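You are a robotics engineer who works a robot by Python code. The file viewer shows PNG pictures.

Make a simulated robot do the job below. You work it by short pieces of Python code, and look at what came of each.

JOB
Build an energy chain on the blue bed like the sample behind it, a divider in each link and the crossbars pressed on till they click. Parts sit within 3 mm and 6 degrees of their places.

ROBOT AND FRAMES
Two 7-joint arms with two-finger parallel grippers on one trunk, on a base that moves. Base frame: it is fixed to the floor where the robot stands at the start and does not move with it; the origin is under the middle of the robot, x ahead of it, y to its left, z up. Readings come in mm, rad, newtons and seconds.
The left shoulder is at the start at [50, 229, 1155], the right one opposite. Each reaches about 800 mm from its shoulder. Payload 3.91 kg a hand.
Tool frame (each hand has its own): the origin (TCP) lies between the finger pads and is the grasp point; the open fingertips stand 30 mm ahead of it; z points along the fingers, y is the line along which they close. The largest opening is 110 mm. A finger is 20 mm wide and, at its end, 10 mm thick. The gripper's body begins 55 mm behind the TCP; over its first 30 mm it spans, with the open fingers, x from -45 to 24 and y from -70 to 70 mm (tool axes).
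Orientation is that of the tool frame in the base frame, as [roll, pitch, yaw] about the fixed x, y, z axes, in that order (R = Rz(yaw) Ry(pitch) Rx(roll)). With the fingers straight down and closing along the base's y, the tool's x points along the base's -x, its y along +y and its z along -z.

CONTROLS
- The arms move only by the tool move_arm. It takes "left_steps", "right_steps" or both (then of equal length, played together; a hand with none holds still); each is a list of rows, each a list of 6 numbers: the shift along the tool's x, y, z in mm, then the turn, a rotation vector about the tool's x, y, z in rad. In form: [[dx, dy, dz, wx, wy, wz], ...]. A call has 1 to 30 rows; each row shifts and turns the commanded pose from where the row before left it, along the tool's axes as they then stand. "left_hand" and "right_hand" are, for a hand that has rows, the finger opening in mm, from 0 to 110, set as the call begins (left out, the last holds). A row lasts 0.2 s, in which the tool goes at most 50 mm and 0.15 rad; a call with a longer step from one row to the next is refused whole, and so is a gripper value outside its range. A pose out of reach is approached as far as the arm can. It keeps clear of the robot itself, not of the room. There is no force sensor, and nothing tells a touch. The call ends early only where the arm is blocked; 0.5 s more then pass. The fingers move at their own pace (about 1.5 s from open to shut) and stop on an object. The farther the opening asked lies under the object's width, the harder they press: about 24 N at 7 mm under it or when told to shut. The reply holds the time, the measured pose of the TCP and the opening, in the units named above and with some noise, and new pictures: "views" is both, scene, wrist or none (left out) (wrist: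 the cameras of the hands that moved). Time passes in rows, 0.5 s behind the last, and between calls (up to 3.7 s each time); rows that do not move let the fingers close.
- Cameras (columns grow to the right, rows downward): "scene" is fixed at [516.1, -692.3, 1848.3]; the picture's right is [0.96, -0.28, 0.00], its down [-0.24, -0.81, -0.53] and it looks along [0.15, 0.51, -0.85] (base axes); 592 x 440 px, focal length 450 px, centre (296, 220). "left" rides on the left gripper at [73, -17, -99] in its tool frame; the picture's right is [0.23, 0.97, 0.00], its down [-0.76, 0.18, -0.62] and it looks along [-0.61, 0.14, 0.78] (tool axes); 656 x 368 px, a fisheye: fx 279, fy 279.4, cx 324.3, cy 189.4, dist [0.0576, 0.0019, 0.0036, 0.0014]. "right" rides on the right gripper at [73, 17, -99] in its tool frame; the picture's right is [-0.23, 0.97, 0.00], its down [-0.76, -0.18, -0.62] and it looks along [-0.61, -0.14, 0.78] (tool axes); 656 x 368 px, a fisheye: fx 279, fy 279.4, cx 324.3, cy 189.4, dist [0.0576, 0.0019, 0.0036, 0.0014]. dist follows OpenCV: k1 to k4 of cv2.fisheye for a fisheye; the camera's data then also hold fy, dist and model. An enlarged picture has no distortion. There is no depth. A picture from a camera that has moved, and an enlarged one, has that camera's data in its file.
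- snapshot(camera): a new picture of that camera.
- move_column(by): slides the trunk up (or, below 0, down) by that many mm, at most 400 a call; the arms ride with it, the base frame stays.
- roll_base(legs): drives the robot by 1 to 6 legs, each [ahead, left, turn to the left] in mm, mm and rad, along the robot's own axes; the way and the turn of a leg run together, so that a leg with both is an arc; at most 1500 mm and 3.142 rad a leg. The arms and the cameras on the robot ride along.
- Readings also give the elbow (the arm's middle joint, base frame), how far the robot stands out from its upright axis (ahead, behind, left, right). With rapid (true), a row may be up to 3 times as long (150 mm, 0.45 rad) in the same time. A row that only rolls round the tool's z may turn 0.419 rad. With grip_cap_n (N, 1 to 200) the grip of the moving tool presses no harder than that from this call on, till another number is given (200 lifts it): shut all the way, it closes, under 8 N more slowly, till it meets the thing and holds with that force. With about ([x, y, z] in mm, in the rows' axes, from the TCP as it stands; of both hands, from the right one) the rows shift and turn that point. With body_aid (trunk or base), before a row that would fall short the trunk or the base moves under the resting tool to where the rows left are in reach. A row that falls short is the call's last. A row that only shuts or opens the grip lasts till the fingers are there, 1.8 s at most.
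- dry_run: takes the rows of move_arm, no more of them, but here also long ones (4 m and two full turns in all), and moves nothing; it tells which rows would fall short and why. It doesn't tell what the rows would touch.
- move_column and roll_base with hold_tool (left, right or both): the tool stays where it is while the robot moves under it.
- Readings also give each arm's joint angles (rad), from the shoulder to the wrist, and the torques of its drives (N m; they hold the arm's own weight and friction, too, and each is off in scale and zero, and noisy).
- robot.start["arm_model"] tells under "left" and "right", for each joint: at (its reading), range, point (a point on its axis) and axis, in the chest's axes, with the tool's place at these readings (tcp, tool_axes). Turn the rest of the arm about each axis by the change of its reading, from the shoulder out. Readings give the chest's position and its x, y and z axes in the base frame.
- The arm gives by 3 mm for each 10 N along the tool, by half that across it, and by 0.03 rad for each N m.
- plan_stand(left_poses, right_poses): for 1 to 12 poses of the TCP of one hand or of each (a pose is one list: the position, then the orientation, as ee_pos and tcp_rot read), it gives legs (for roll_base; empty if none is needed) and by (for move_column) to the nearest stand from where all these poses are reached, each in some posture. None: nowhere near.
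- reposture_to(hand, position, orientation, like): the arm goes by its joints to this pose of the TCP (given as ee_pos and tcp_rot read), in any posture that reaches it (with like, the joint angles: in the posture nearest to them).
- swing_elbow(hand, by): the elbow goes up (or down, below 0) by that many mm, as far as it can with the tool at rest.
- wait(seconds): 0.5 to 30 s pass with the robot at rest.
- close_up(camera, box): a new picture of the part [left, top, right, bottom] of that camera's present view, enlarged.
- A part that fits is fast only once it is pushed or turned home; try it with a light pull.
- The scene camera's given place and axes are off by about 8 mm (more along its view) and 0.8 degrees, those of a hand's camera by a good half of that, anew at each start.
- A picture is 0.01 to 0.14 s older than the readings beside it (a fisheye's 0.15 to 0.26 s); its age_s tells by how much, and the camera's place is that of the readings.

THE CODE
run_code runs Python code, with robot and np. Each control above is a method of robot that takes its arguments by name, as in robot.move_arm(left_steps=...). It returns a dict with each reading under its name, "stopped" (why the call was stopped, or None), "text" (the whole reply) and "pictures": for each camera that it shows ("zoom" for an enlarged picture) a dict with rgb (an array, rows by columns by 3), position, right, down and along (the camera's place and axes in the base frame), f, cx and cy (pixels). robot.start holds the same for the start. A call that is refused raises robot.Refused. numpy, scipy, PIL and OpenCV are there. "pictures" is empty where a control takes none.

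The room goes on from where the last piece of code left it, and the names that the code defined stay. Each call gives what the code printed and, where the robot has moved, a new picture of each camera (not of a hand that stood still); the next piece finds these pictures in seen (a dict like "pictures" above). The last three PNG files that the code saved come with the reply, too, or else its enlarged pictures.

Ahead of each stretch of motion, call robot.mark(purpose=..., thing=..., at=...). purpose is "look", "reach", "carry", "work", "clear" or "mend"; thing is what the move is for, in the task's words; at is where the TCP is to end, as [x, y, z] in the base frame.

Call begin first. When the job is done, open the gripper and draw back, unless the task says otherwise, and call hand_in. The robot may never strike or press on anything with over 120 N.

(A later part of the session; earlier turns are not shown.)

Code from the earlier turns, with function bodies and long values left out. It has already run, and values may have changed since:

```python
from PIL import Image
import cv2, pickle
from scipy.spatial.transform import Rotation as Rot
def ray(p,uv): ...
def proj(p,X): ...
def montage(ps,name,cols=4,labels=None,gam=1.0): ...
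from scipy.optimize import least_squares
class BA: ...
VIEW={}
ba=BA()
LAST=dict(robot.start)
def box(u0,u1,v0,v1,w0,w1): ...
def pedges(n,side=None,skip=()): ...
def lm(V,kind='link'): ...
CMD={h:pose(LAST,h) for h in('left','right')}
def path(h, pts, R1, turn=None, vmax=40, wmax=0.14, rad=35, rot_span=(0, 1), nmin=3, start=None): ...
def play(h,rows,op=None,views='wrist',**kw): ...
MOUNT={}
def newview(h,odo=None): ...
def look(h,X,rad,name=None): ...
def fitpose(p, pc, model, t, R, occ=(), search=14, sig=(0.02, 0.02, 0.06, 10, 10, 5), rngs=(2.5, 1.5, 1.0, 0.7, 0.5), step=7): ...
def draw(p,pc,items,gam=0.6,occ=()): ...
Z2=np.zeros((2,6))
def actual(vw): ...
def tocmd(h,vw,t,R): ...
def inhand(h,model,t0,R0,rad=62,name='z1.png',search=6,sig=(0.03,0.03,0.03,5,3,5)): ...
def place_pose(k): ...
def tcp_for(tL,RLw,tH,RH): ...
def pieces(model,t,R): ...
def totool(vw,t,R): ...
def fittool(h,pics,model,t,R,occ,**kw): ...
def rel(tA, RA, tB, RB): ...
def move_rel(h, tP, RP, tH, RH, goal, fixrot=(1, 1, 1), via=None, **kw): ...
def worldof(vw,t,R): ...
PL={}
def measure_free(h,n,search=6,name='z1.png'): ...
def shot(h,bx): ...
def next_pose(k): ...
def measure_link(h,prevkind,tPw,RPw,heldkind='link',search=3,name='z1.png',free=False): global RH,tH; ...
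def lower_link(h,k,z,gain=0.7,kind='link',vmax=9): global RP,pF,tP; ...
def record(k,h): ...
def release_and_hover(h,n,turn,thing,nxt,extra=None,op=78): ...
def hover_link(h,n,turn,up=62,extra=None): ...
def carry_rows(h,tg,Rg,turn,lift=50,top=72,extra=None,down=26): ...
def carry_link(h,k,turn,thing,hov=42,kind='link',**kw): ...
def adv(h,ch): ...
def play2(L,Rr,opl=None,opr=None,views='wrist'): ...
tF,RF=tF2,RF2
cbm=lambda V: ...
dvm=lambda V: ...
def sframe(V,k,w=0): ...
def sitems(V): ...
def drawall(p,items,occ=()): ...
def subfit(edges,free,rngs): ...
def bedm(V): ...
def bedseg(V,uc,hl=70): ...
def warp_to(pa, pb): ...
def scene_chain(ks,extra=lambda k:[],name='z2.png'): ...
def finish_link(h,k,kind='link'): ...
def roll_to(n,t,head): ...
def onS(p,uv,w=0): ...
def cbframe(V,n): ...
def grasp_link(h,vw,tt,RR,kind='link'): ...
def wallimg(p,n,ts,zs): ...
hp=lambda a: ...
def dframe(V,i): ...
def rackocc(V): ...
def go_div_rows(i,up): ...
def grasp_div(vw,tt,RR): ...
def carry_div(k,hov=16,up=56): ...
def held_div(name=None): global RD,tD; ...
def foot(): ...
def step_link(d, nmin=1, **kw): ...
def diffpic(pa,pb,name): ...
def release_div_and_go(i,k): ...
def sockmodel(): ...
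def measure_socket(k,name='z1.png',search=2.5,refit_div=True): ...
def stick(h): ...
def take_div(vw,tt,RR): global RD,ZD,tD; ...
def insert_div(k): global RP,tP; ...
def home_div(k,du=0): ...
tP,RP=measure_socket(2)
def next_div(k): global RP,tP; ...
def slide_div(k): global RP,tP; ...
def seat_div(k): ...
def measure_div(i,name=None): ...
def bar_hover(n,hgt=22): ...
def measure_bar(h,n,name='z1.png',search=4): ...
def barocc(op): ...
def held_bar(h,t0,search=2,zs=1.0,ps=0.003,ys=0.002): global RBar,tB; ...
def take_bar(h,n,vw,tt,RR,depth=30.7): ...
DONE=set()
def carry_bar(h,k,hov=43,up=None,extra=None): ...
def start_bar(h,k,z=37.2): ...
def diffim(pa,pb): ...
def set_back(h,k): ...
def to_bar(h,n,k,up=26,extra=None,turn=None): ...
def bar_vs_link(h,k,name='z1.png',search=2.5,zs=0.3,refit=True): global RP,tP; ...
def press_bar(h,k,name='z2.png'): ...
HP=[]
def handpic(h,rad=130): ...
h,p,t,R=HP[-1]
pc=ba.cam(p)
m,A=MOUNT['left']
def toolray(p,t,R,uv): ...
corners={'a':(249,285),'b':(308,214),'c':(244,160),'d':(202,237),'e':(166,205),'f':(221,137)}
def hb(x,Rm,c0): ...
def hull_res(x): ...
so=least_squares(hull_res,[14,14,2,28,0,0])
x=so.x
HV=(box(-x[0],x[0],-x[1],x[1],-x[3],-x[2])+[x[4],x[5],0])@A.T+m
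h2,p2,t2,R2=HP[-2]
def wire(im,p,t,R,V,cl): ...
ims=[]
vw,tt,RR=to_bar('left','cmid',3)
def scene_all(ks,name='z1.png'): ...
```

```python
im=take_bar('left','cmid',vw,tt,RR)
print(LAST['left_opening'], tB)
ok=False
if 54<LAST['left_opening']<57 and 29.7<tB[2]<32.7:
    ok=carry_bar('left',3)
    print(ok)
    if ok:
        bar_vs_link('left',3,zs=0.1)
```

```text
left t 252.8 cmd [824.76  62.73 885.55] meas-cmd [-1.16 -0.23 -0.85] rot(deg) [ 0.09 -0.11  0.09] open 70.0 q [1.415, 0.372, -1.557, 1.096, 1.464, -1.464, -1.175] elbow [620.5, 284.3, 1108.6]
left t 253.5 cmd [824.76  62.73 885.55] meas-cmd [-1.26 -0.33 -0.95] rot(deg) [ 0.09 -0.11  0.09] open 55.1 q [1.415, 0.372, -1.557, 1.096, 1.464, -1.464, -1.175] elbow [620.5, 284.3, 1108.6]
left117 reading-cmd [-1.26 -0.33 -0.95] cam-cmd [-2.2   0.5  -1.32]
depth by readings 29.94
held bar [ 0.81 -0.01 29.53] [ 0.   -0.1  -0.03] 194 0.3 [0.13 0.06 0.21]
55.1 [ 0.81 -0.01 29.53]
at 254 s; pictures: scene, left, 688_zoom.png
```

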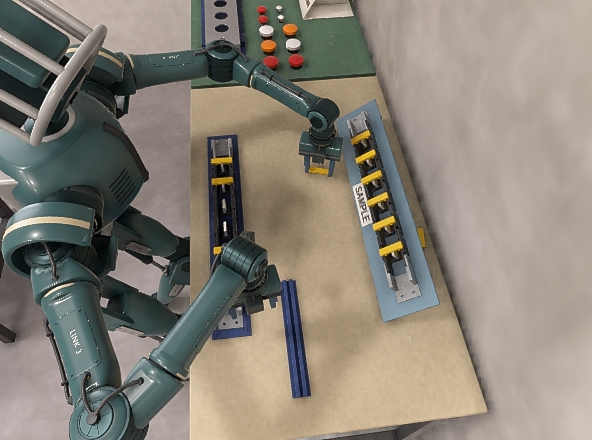

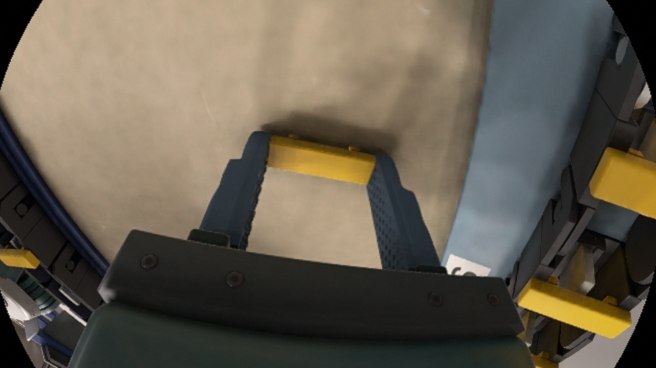

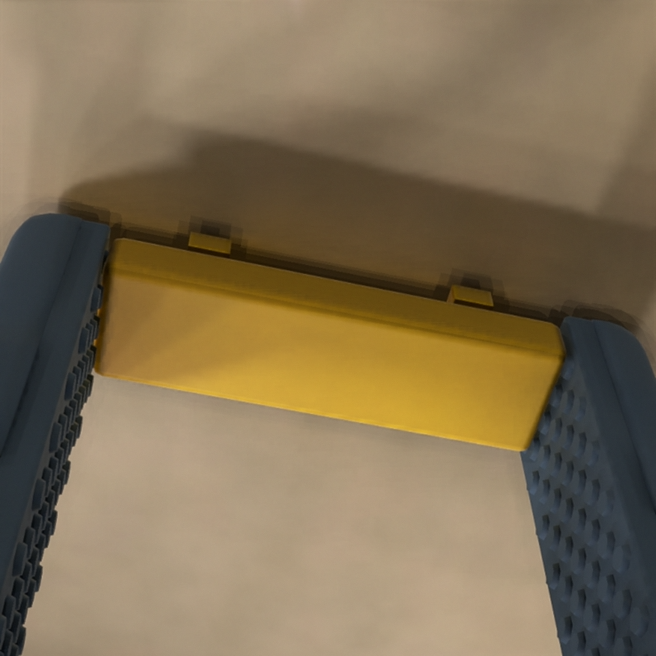

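```python
import inspect
print({k:np.round(v,2) for k,v in ba.v.items() if k in('CP','LP','zt')})
print(list(ba.v.keys()))
m=lm(ba.v,'link')
print(type(m), len(m))
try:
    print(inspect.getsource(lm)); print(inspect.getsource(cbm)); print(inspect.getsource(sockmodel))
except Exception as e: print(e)
```

```text
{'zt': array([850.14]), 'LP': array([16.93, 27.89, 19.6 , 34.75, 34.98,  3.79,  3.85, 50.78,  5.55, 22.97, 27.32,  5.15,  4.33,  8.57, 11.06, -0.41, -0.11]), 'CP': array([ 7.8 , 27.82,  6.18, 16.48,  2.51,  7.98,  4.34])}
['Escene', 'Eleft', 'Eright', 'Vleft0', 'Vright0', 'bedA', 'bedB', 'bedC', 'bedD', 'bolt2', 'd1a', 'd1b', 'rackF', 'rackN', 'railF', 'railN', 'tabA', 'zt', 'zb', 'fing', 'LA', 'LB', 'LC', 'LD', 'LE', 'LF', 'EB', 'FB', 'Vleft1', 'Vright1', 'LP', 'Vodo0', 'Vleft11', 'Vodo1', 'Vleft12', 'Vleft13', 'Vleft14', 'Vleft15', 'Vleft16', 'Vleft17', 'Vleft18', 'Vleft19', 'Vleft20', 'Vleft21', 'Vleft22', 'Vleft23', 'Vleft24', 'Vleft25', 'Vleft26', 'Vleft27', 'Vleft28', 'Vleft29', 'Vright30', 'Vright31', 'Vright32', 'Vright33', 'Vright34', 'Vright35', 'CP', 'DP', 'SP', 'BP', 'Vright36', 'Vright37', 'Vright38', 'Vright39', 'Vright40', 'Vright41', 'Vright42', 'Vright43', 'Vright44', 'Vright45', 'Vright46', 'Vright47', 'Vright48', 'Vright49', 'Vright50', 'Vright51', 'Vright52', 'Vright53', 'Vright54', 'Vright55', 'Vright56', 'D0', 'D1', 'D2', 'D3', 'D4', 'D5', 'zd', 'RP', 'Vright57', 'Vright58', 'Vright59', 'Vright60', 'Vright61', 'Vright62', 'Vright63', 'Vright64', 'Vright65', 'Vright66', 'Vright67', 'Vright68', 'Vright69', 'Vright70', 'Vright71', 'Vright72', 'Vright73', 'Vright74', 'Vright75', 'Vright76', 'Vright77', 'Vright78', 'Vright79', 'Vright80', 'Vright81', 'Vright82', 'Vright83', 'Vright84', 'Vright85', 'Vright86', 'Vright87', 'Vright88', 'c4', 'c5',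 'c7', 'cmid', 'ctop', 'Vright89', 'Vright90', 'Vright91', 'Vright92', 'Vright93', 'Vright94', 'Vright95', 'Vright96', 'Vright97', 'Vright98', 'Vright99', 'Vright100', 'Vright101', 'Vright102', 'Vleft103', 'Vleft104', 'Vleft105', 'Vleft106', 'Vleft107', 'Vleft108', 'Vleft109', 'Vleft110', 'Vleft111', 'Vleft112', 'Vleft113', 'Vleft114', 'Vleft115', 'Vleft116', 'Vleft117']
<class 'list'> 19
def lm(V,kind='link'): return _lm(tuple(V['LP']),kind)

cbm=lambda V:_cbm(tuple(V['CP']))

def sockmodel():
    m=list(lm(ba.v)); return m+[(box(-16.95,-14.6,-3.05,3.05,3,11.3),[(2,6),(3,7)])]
at 254 s; pictures: none, as the robot has not moved
```

```python
ok=carry_bar('left',3)
print(ok)
if ok:
    bar_vs_link('left',3,zs=0.1)
```

```text
left t 256.2 cmd [542.73   3.72 928.5 ] meas-cmd [-0.63  0.48 -0.1 ] rot(deg) [ 0.23 -0.01 -0.21] open 55.1 q [1.421, 0.405, -1.574, 2.142, 1.421, -1.595, 0.157] elbow [621.9, 295.4, 1114.9]
True
left118 reading-cmd [-0.63  0.48 -0.1 ] cam-cmd [-0.03  0.26 -1.25]
held bar [ 0.74  0.   29.53] [-0.   -0.05 -0.03] 183 0.44 [0.04 0.06 0.  ]
link shift [-0.52 -0.57  0.65] 389 0.31 BAR in link frame [-0.86  0.21 42.98] [-0.    0.17 -0.22]
at 256 s; pictures: scene, left, z1.png
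```

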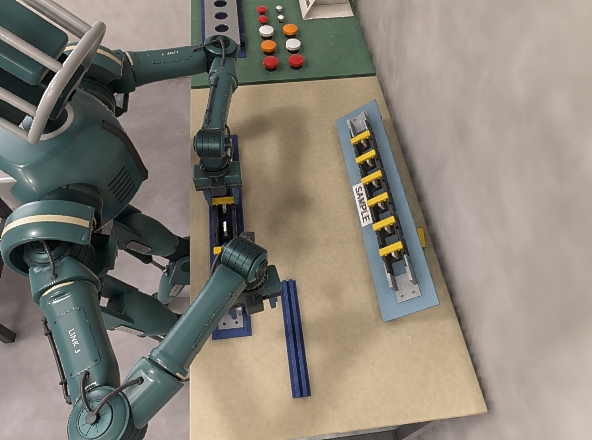

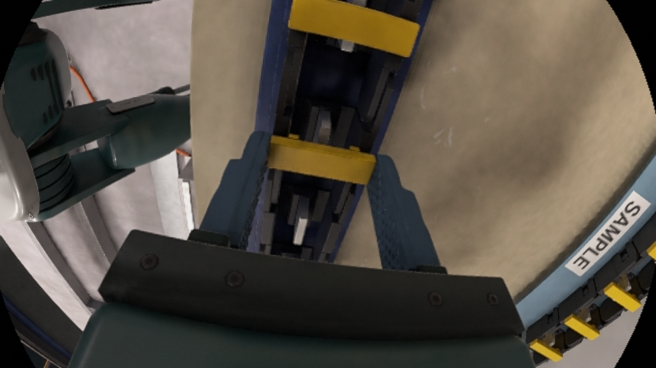

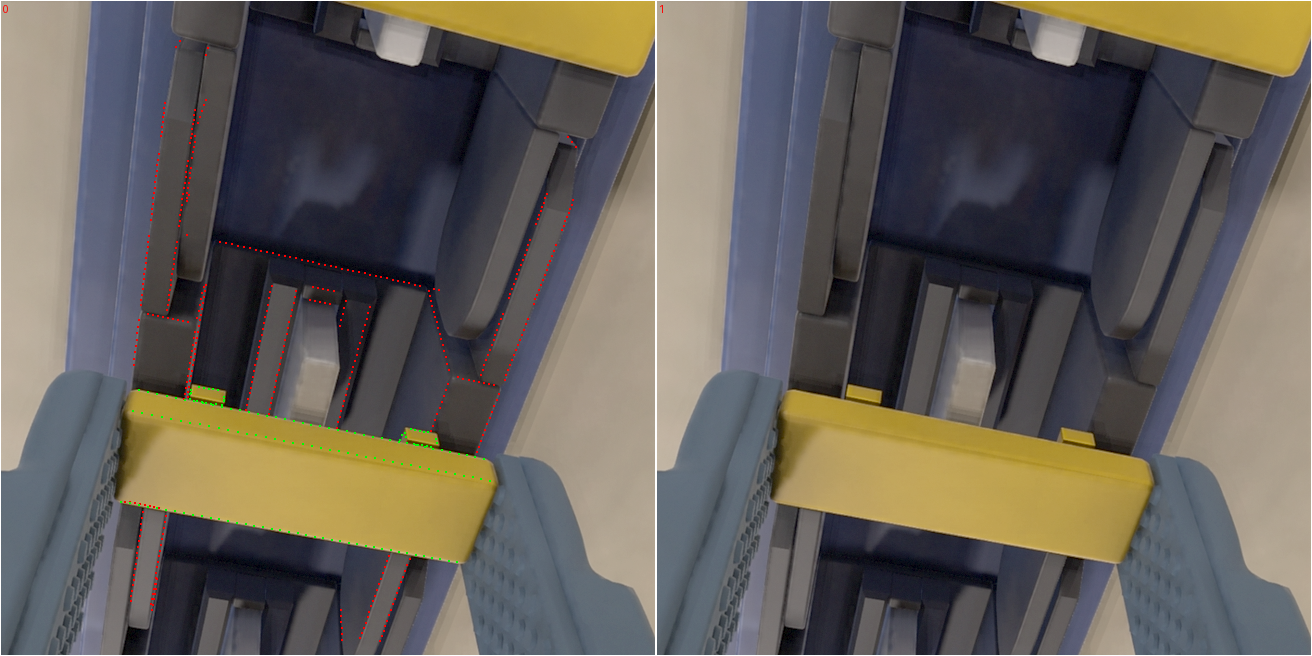

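```python
start_bar('left',3)
print(press_bar('left',3))
```

```text
bar at [-0.86  0.21 42.98] stick [-0.33  0.37 -0.68]
left t 257.3 cmd [542.25   3.06 922.7 ] meas-cmd [-0.25  0.04 -0.3 ] rot(deg) [ 0.23 -0.01 -0.21] open 55.1 q [1.412, 0.401, -1.583, 2.136, 1.407, -1.588, 0.157] elbow [621.4, 292.6, 1112.6]
left119 reading-cmd [-0.25  0.04 -0.3 ] cam-cmd [-0.7  -0.16  0.83]
link shift [-0.37 -0.38 -0.37] 387 0.34 BAR in link frame [ 0.46 -0.42 37.1 ] [ 0.    0.18 -0.23]
left t 258.6 cmd [542.25   3.06 913.  ] meas-cmd [-0.15  0.44  8.  ] rot(deg) [-0.1  -0.25 -0.21] open 55.1 q [1.407, 0.403, -1.585, 2.136, 1.4, -1.587, 0.155] elbow [621.1, 293.6, 1108.0]
left120 reading-cmd [-0.15  0.44  8.  ] cam-cmd [-0.44  0.64  8.19]
link shift [-0.05 -0.43  0.96] 380 0.28 BAR in link frame [ 0.26 -0.19 36.56] [ 0.22 -0.02 -0.16]
left t 259.7 cmd [542.25   3.06 924.8 ] meas-cmd [-1.85  0.44  0.1 ] rot(deg) [ 0.11 -0.05 -0.21] open 55.1 q [1.414, 0.403, -1.578, 2.14, 1.412, -1.593, 0.161] elbow [619.2, 294.2, 1109.5]
left121 reading-cmd [-1.85  0.44  0.1 ] cam-cmd [-1.01 -0.09  0.06]
pressed at 35.5 pulled to 39.4
True
at 260 s; pictures: scene, left, z1.png, z2.png
```

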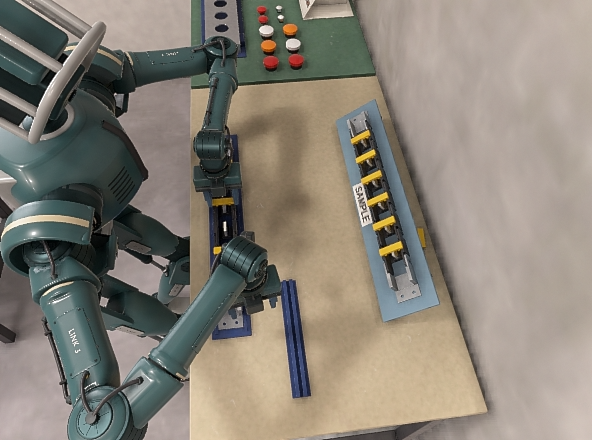

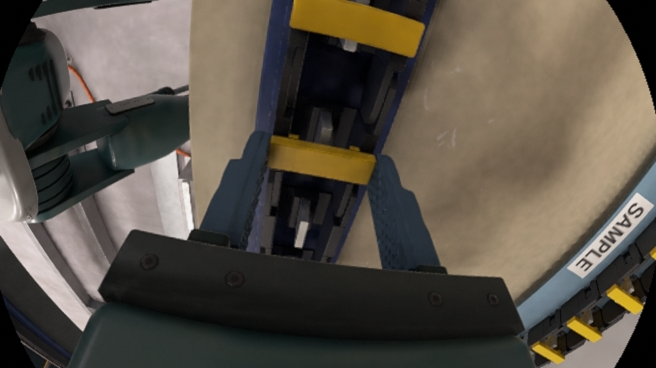

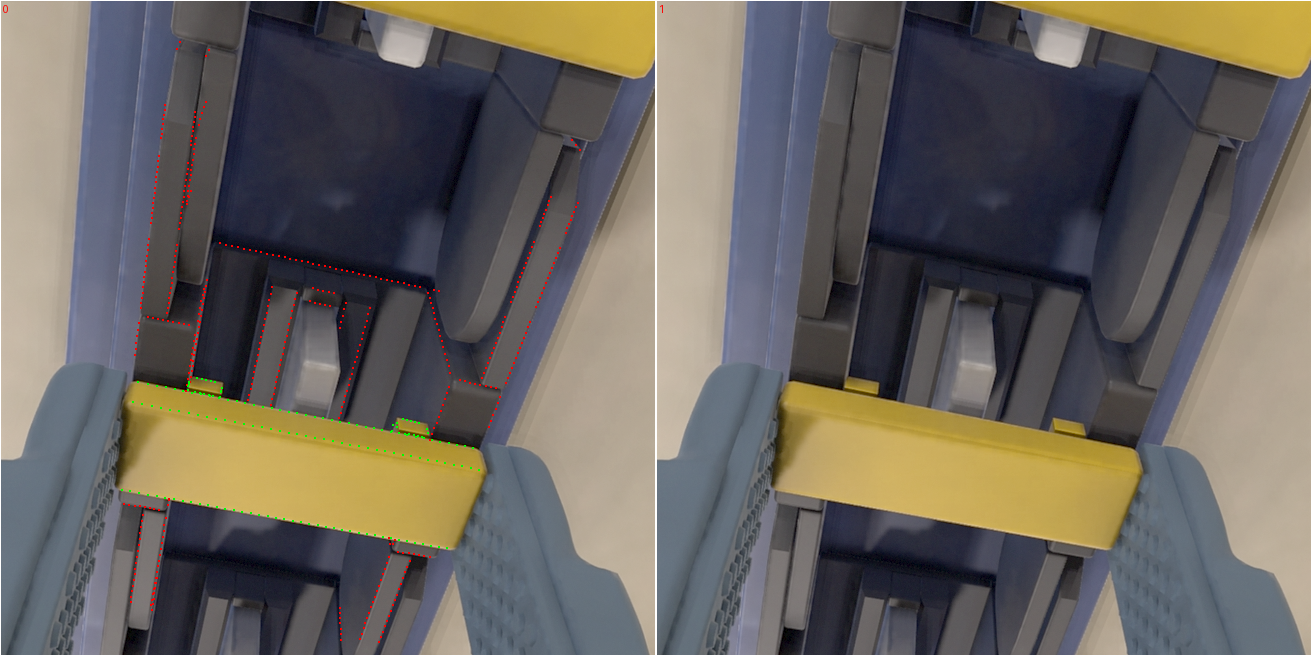

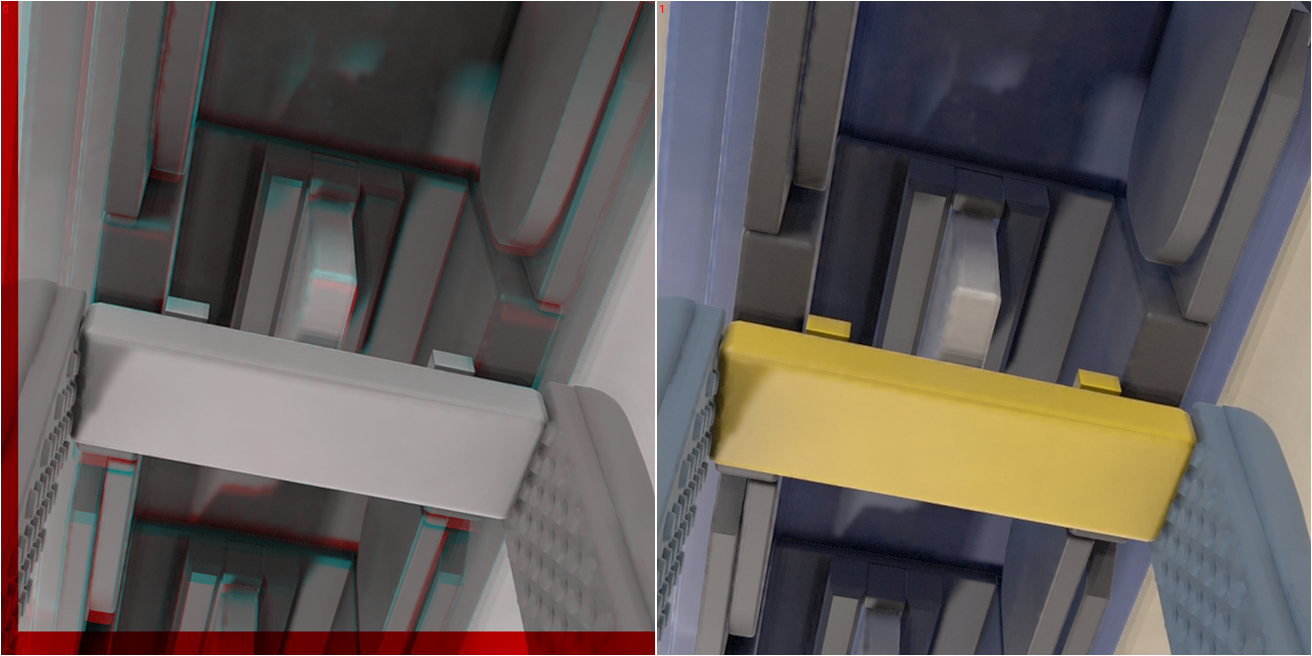

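```python
p=bar_vs_link('left',3,name='z1.png',search=1,zs=3.0,refit=False)
p=bar_vs_link('left',3,name=None,search=1,zs=0.1,refit=False)
im=held_bar('left',tB.copy(),search=1,zs=1.0)
```

```text
left122 reading-cmd [-1.85  0.44  0.1 ] cam-cmd [-1.01 -0.09  0.06]
link shift [ 0.65 -1.47 -0.24] 377 0.33 BAR in link frame [ 1.45 -0.29 39.14] [ 0.05  0.11 -0.29]
left123 reading-cmd [-1.85  0.44  0.1 ] cam-cmd [-1.01 -0.09  0.06]
link shift [ 0.53 -1.46 -0.18] 375 0.32 BAR in link frame [ 1.32 -0.29 39.2 ] [ 0.05  0.11 -0.29]
held bar [ 0.71  0.03 29.66] [-0.   -0.09 -0.05] 191 0.37 [0.15 0.06 0.25]
at 260 s; pictures: z1.png
```

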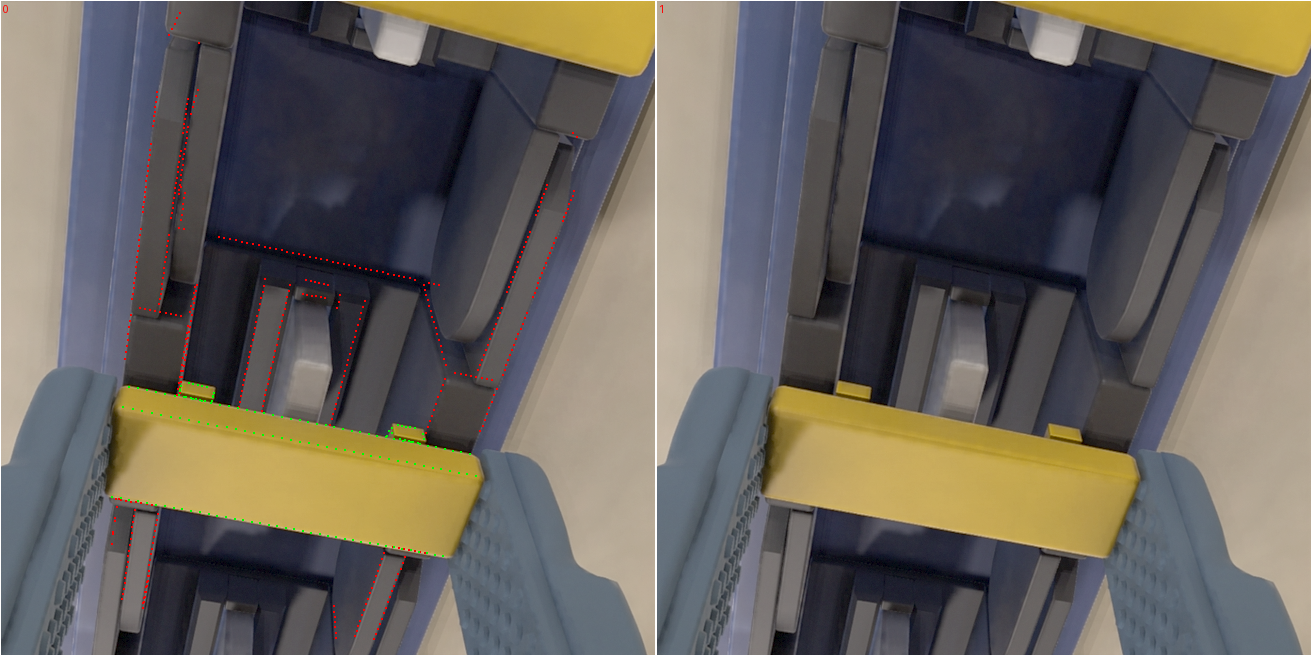

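```python
h='left';k=3
tc,Rcm=CMD[h]; zc=PL[k][0][2]+tB[2]
robot.mark(purpose='mend',thing='crossbar on link 3',at=[float(v) for v in np.r_[tc[:2],zc+35.5]])
rows=np.vstack([path(h,[np.r_[tc[:2],zc+52]],Rcm,nmin=2)])
t1=np.r_[tc[:2],zc+52]
rows=np.vstack([rows,path(h,[np.r_[tc[:2],zc+42.5]],Rcm,nmin=2,start=(t1,Rcm)),Z2])
print(rows.round(2))
play(h,rows)
bar_vs_link(h,k,zs=0.1,refit=False)
```

```text
[[-0.    0.   -6.41  0.    0.    0.  ]
 [-0.    0.   -6.41  0.    0.    0.  ]
 [ 0.   -0.    4.75  0.    0.    0.  ]
 [ 0.   -0.    4.75  0.    0.    0.  ]
 [ 0.    0.    0.    0.    0.    0.  ]
 [ 0.    0.    0.    0.    0.    0.  ]]
left t 261.0 cmd [542.25   3.06 928.13] meas-cmd [-0.35  1.44  0.37] rot(deg) [ 0.11 -0.05 -0.21] open 55.1 q [1.415, 0.403, -1.571, 2.142, 1.417, -1.599, 0.161] elbow [620.3, 294.3, 1112.9]
left124 reading-cmd [-0.35  1.44  0.37] cam-cmd [-0.8   0.65 -0.5 ]
link shift [ 0.93 -0.55 -0.24] 393 0.29 BAR in link frame [ 0.76 -0.51 42.2 ] [-0.01  0.06 -0.35]
at 261 s; pictures: scene, z1.png
```

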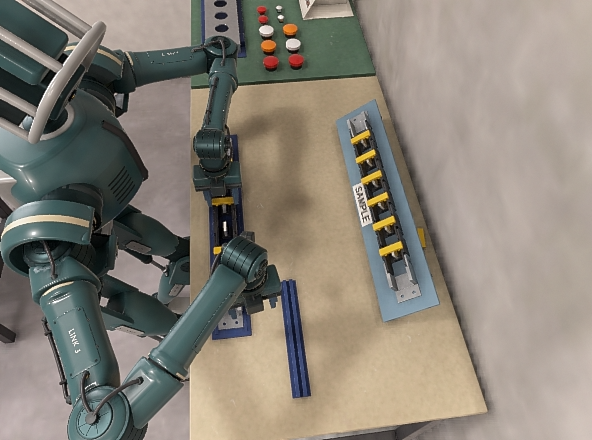

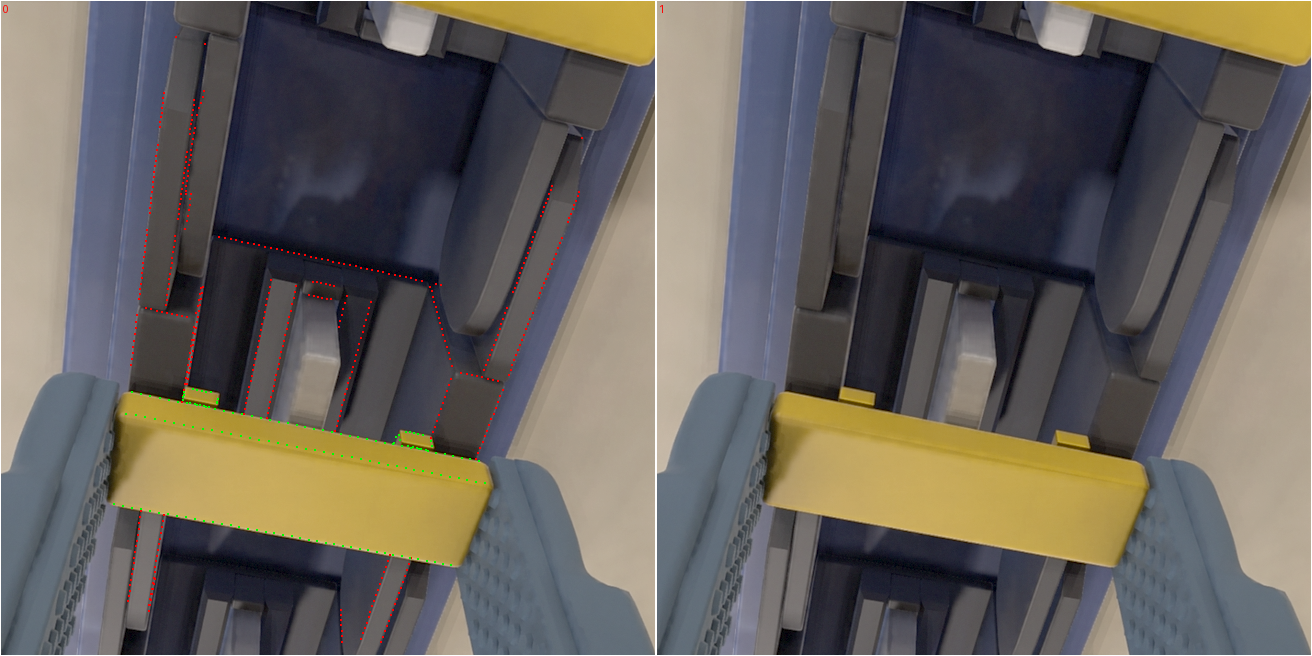

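```python
start_bar('left',3,z=35.6)
```

```text
bar at [ 0.76 -0.51 42.2 ] stick [-0.58  1.04 -0.07]
left t 262.1 cmd [542.65   4.14 921.23] meas-cmd [-2.05  0.66  1.57] rot(deg) [-0.01 -0.03 -0.21] open 55.1 q [1.405, 0.408, -1.581, 2.142, 1.401, -1.59, 0.154] elbow [620.2, 295.0, 1111.0]
left125 reading-cmd [-2.05  0.66  1.57] cam-cmd [-1.3   1.4   0.35]
link shift [ 0.72 -1.81 -0.12] 384 0.3 BAR in link frame [-0.34 -0.12 36.44] [-0.   -0.01 -0.28]
at 262 s; pictures: scene, left, z1.png
```

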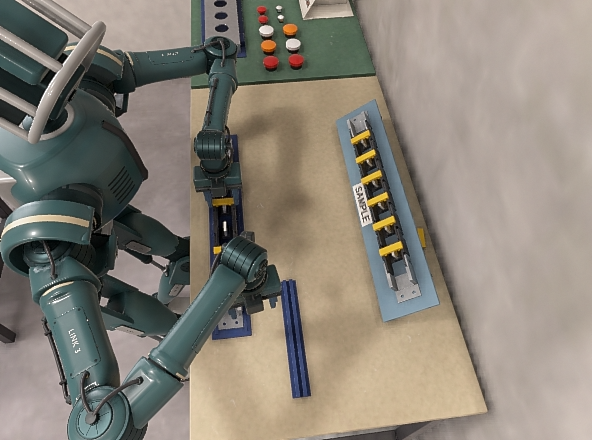

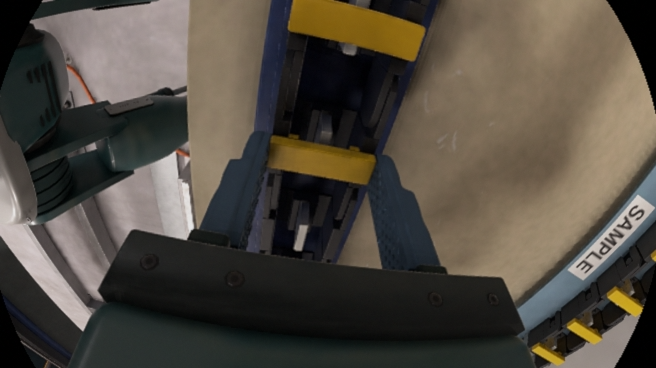

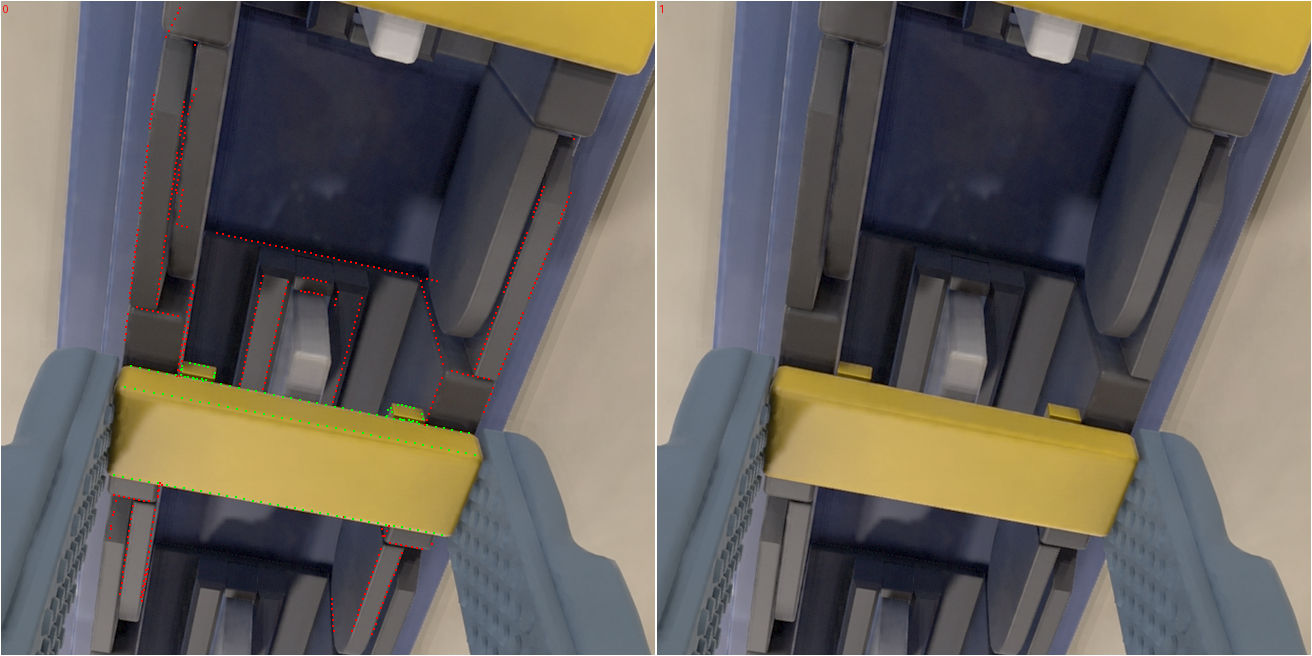

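```python
play('left',np.zeros((2,6)),61,views=None)
tB_old=tB.copy()
vw=newview('left')
im=held_bar('left',tB+[0,0,0.8],search=2,zs=2.0)
p=bar_vs_link('left',3,zs=0.1,refit=False)
```

```text
left t 262.9 cmd [542.65   4.14 921.23] meas-cmd [-0.75  2.66 -1.03] rot(deg) [-0.01 -0.03 -0.21] open 61.1 q [1.403, 0.414, -1.583, 2.143, 1.4, -1.588, 0.154] elbow [619.1, 298.4, 1109.5]
left126 reading-cmd [-0.75  2.66 -1.03] cam-cmd [-0.82  1.6   0.33]
held bar [ 0.21  0.68 29.4 ] [ 0.   -9.22 -0.08] 111 0.16 [0.2  0.07 0.3 ]
left127 reading-cmd [-0.75  2.66 -1.03] cam-cmd [-0.82  1.6   0.33]
link shift [ 0.82 -1.06 -0.02] 395 0.29 BAR in link frame [-0.97  0.48 35.49] [-0.01 -9.16 -0.35]
at 263 s; pictures: scene, left, z1.png
```

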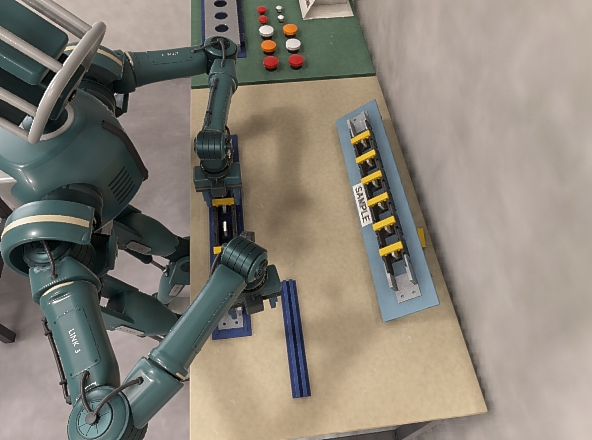

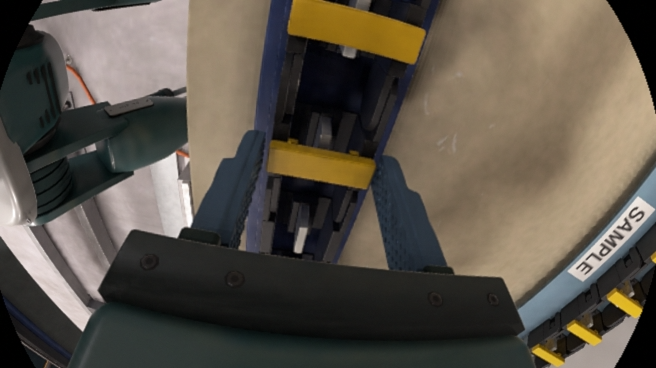

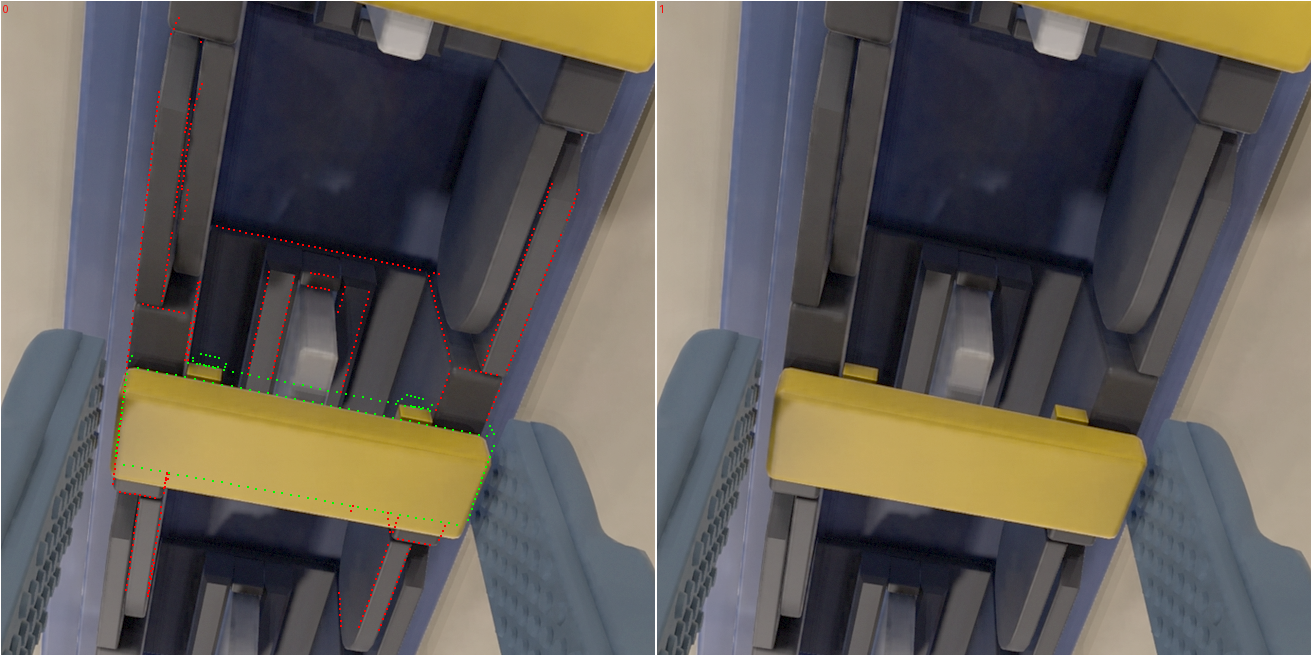

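```python
t0=tP+RP@[-0.3,0,36]; print(t0)
for d in ([0,0,0],[0,0,1],[0,0,-1]):
    im=held_bar('left',t0+d,search=1,zs=2.0)
    print('   in link',*rel(tP,RP,tB,RBar))
montage([im],'z1.png',cols=1)
```

```text
[-0.47  0.2  28.89]
held bar [-0.6   0.04 27.33] [ 0.   -0.08 -0.06] 191 0.32 [0.13 0.05 0.2 ]
   in link [-0.16 -0.16 37.56] [ 0.01 -0.02 -0.33]
held bar [-0.69  0.06 27.38] [ 0.   -1.38 -0.07] 192 0.25 [0.15 0.05 0.2 ]
   in link [-0.07 -0.15 37.51] [ 0.01 -1.33 -0.34]
held bar [-0.6   0.04 27.33] [ 0.   -0.08 -0.06] 191 0.32 [0.13 0.05 0.2 ]
   in link [-0.17 -0.16 37.56] [ 0.01 -0.03 -0.33]
at 263 s; pictures: z1.png
```

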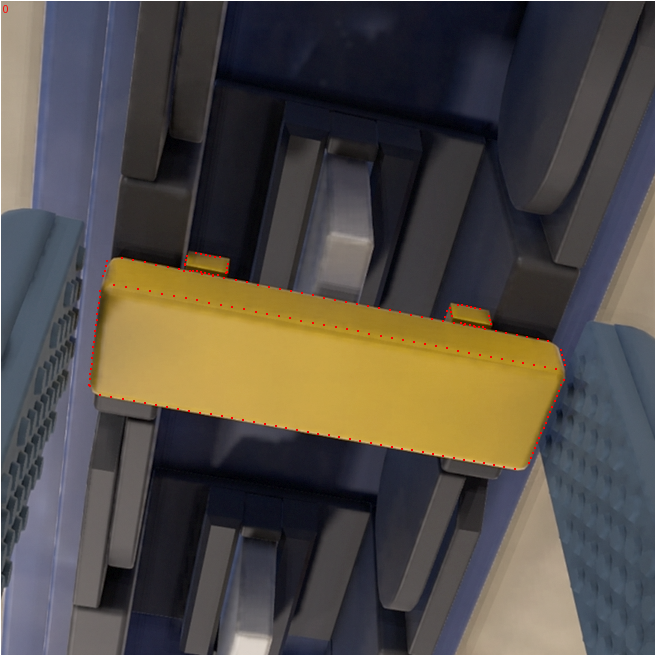

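```python
h='left';k=3
tc,Rcm=CMD[h]
play(h,np.vstack([path(h,[tc+[0,-0.5,3.3]],Rcm,nmin=2),Z2]),views=None)
vw=newview(h)
im=held_bar(h,[0,0,30.5],search=1.5,zs=2.0)
montage([im],'z1.png',cols=1)
```

```text
left t 263.8 cmd [542.65   3.64 924.53] meas-cmd [-0.45  0.86 -0.53] rot(deg) [-0.01 -0.03 -0.21] open 61.1 q [1.407, 0.408, -1.578, 2.142, 1.405, -1.592, 0.155] elbow [619.2, 295.9, 1110.7]
left128 reading-cmd [-0.45  0.86 -0.53] cam-cmd [-1.83  1.04 -1.65]
held bar [ 0.48 -0.   29.73] [ 0.   -0.09 -0.05] 188 0.33 [0.13 0.05 0.2 ]
at 264 s; pictures: scene, z1.png
```

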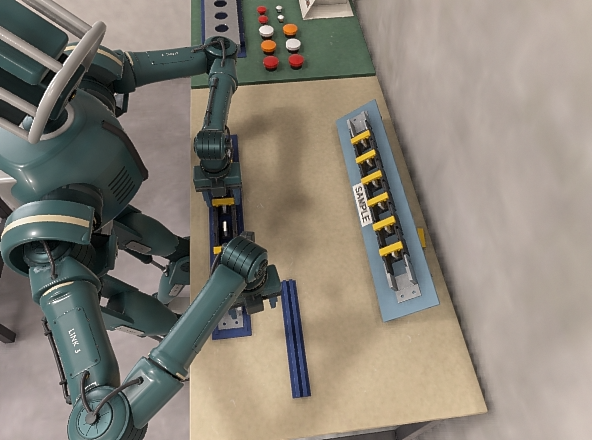

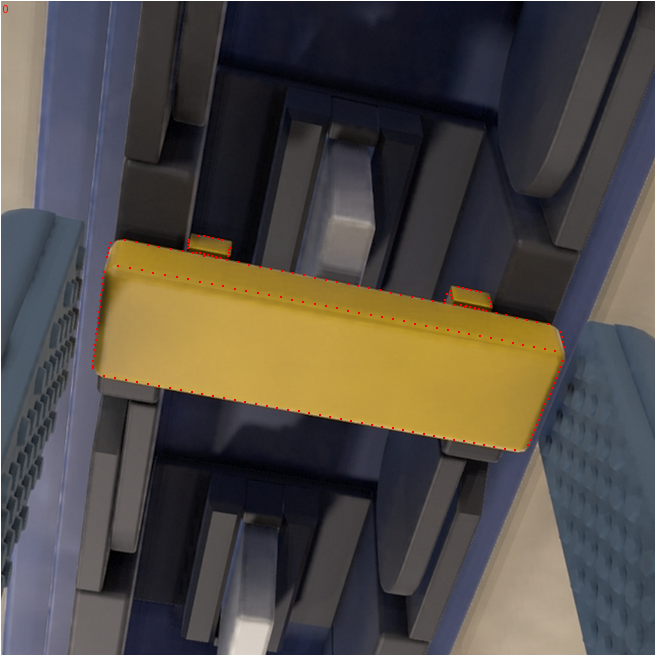

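```python
tc,Rcm=CMD[h]
play(h,np.vstack([path(h,[tc+[0,0,1.6]],Rcm,nmin=1)]),views=None)
play(h,np.zeros((2,6)),45,views=None)
vw=newview(h)
im=held_bar(h,[0.5,0,31.2],search=1.5,zs=2.0)
p=bar_vs_link(h,3,zs=0.1,refit=False)
```

```text
left t 264.3 cmd [542.65   3.64 926.13] meas-cmd [-0.95  0.36 -1.73] rot(deg) [-0.02 -0.09 -0.21] open 61.1 q [1.41, 0.408, -1.574, 2.143, 1.41, -1.595, 0.157] elbow [620.1, 294.1, 1112.1]
left t 265.1 cmd [542.65   3.64 926.13] meas-cmd [-0.95  0.36 -1.73] rot(deg) [-0.02 -0.09 -0.21] open 55.2 q [1.41, 0.408, -1.574, 2.143, 1.41, -1.595, 0.157] elbow [620.1, 294.1, 1112.1]
left129 reading-cmd [-0.95  0.36 -1.73] cam-cmd [-1.37  0.18 -0.58]
held bar [ 0.21  0.02 32.21] [-0.   -0.07 -0.02] 186 0.41 [0.15 0.05 0.24]
left130 reading-cmd [-0.95  0.36 -1.73] cam-cmd [-1.37  0.18 -0.58]
link shift [-0.57 -1.12  0.61] 369 0.31 BAR in link frame [ 0.03 -0.03 37.41] [ 0.11 -0.03 -0.28]
at 265 s; pictures: scene, left, z1.png
```

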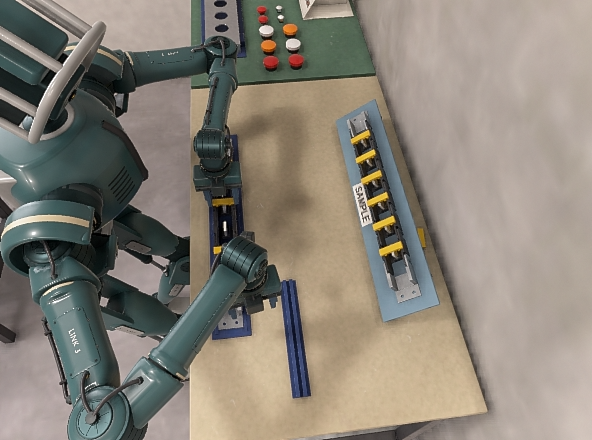

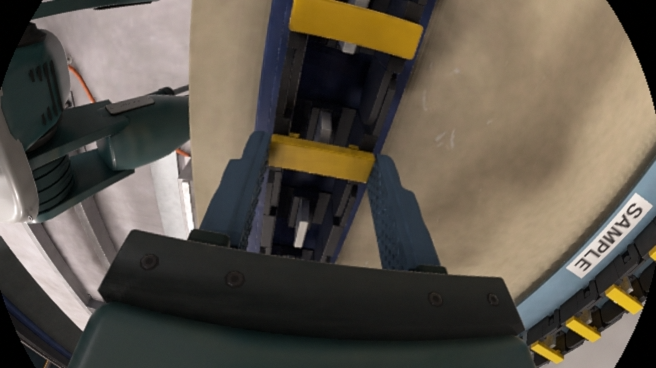

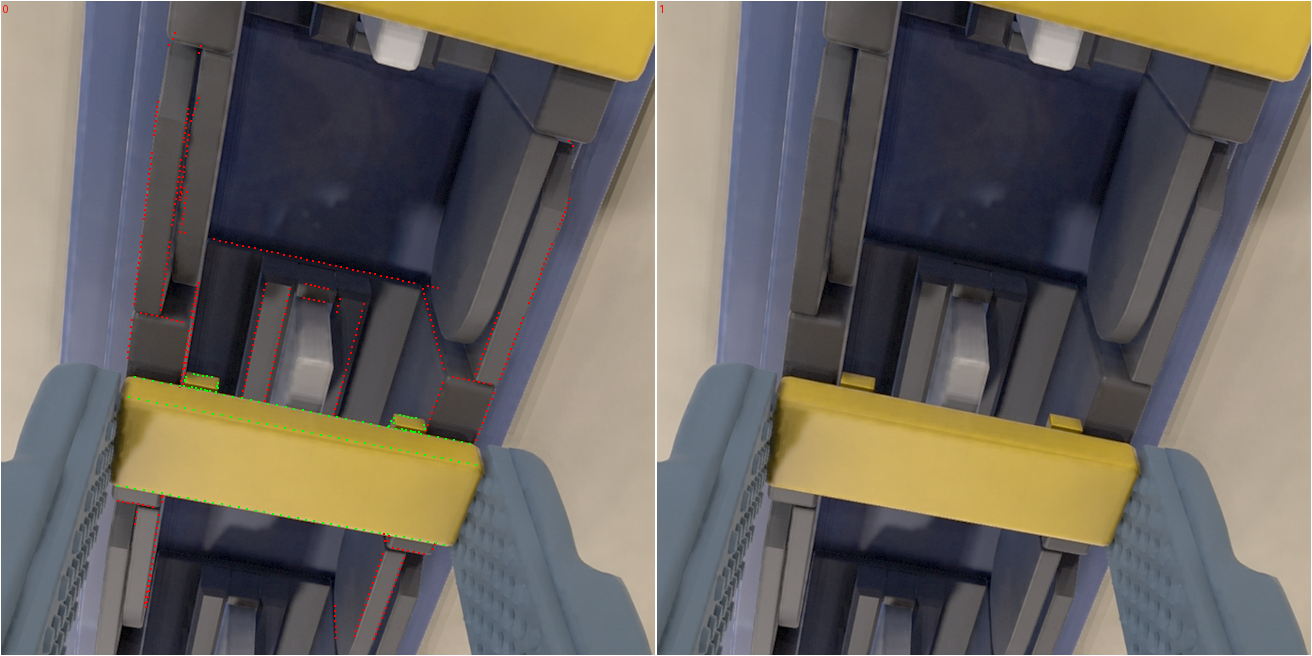

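```python
print(press_bar('left',3))
p=bar_vs_link('left',3,name='z1.png',search=1,zs=3.0,refit=False)
```

```text
left t 266.4 cmd [542.65   3.64 915.67] meas-cmd [-0.85  0.06  8.53] rot(deg) [ 0.07 -0.28 -0.27] open 55.2 q [1.407, 0.407, -1.576, 2.138, 1.405, -1.593, 0.155] elbow [618.4, 291.1, 1109.9]
left131 reading-cmd [-0.85  0.06  8.53] cam-cmd [-0.26  1.18  8.71]
link shift [ 0.1  -0.51 -0.11] 391 0.28 BAR in link frame [ 0.2  -0.05 36.01] [ 0.21  0.05 -0.25]
left t 267.5 cmd [542.65   3.64 927.47] meas-cmd [-1.45  0.86 -3.07] rot(deg) [ 0.09 -0.17 -0.27] open 55.2 q [1.41, 0.407, -1.571, 2.142, 1.412, -1.599, 0.157] elbow [619.3, 293.4, 1110.5]
left132 reading-cmd [-1.45  0.86 -3.07] cam-cmd [-1.28  0.09 -1.19]
pressed at 36.0 pulled to 36.2
True
left133 reading-cmd [-1.45  0.86 -3.07] cam-cmd [-1.28  0.09 -1.19]
link shift [ 1.61 -1.38 -1.15] 356 0.25 BAR in link frame [ 1.98 -0.02 36.02] [ 0.1   0.08 -0.26]
at 268 s; pictures: scene, z2.png, z1.png
```

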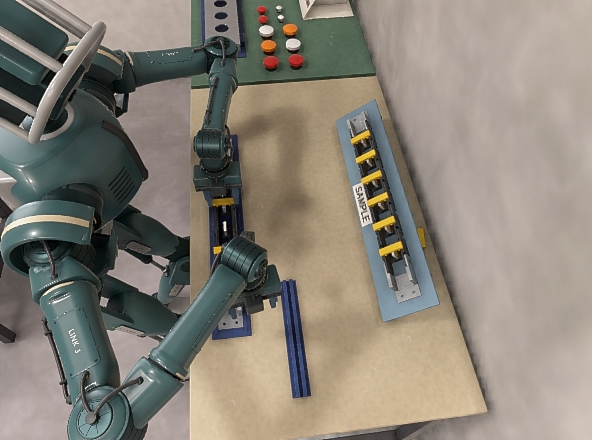

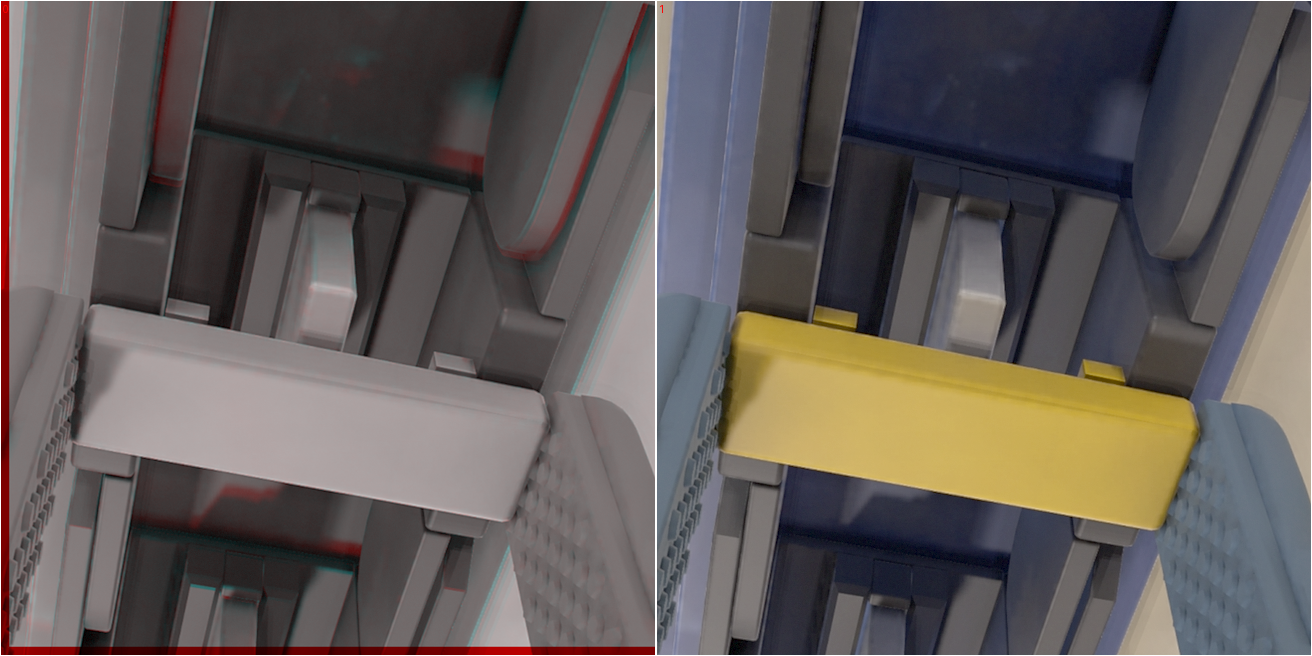

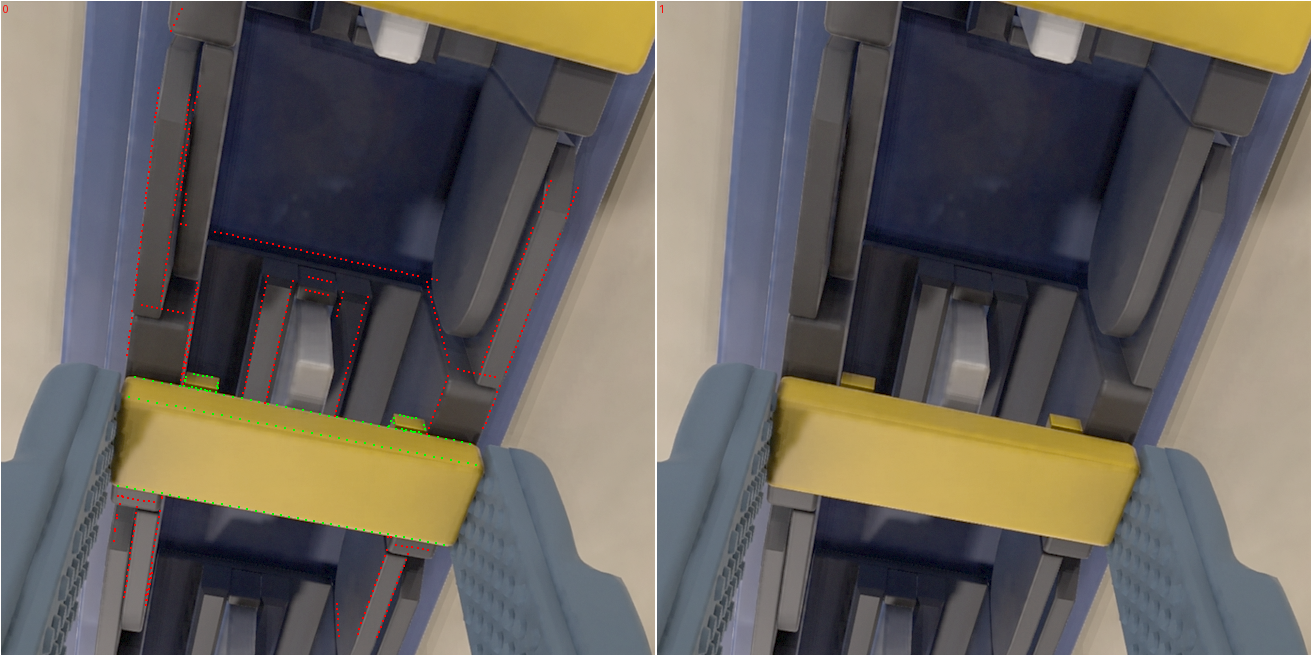

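```python
for k in range(1,8):
    print(k,(RF.T@(PL[k][0]-tF)).round(2), np.degrees(Rot.from_matrix(RF.T@PL[k][1]).as_rotvec()).round(2))
print(RF.round(3))
for v in ['left118','left119','left120','left121','left124','left125','left126','left128','left129','left131','left132']:
    print(v,(RF.T@(VIEW[v][0]-tF)).round(2))
```

```text
1 [69.7 -0.3  0. ] [0. 0. 0.]
2 [139.4  -0.4   0. ] [0. 0. 0.]
3 [209.5  -0.4   0. ] [0. 0. 0.]
4 [279.7   0.1   0. ] [ 0.    0.   -0.06]
5 [349.7   0.1   0. ] [ 0.   0.  -0.5]
6 [419.3   0.    0. ] [0.   0.   0.04]
7 [489.44  -0.23   0.  ] [ 0.    0.   -0.09]
[[-0.17  0.99  0.  ]
 [-0.99 -0.17 -0.  ]
 [-0.    0.    1.  ]]
left118 [210.    -0.77  71.86]
left119 [211.18  -1.21  67.  ]
left120 [210.56  -1.13  65.13]
left121 [211.11  -2.19  68.92]
left124 [210.11  -1.49  72.1 ]
left125 [209.18  -2.36  66.22]
left126 [207.94  -1.66  64.91]
left128 [209.66  -1.73  67.48]
left129 [210.33  -1.64  69.01]
left131 [209.88  -1.1   68.32]
left132 [210.16  -1.87  69.38]
at 268 s; pictures: none, as the robot has not moved
```

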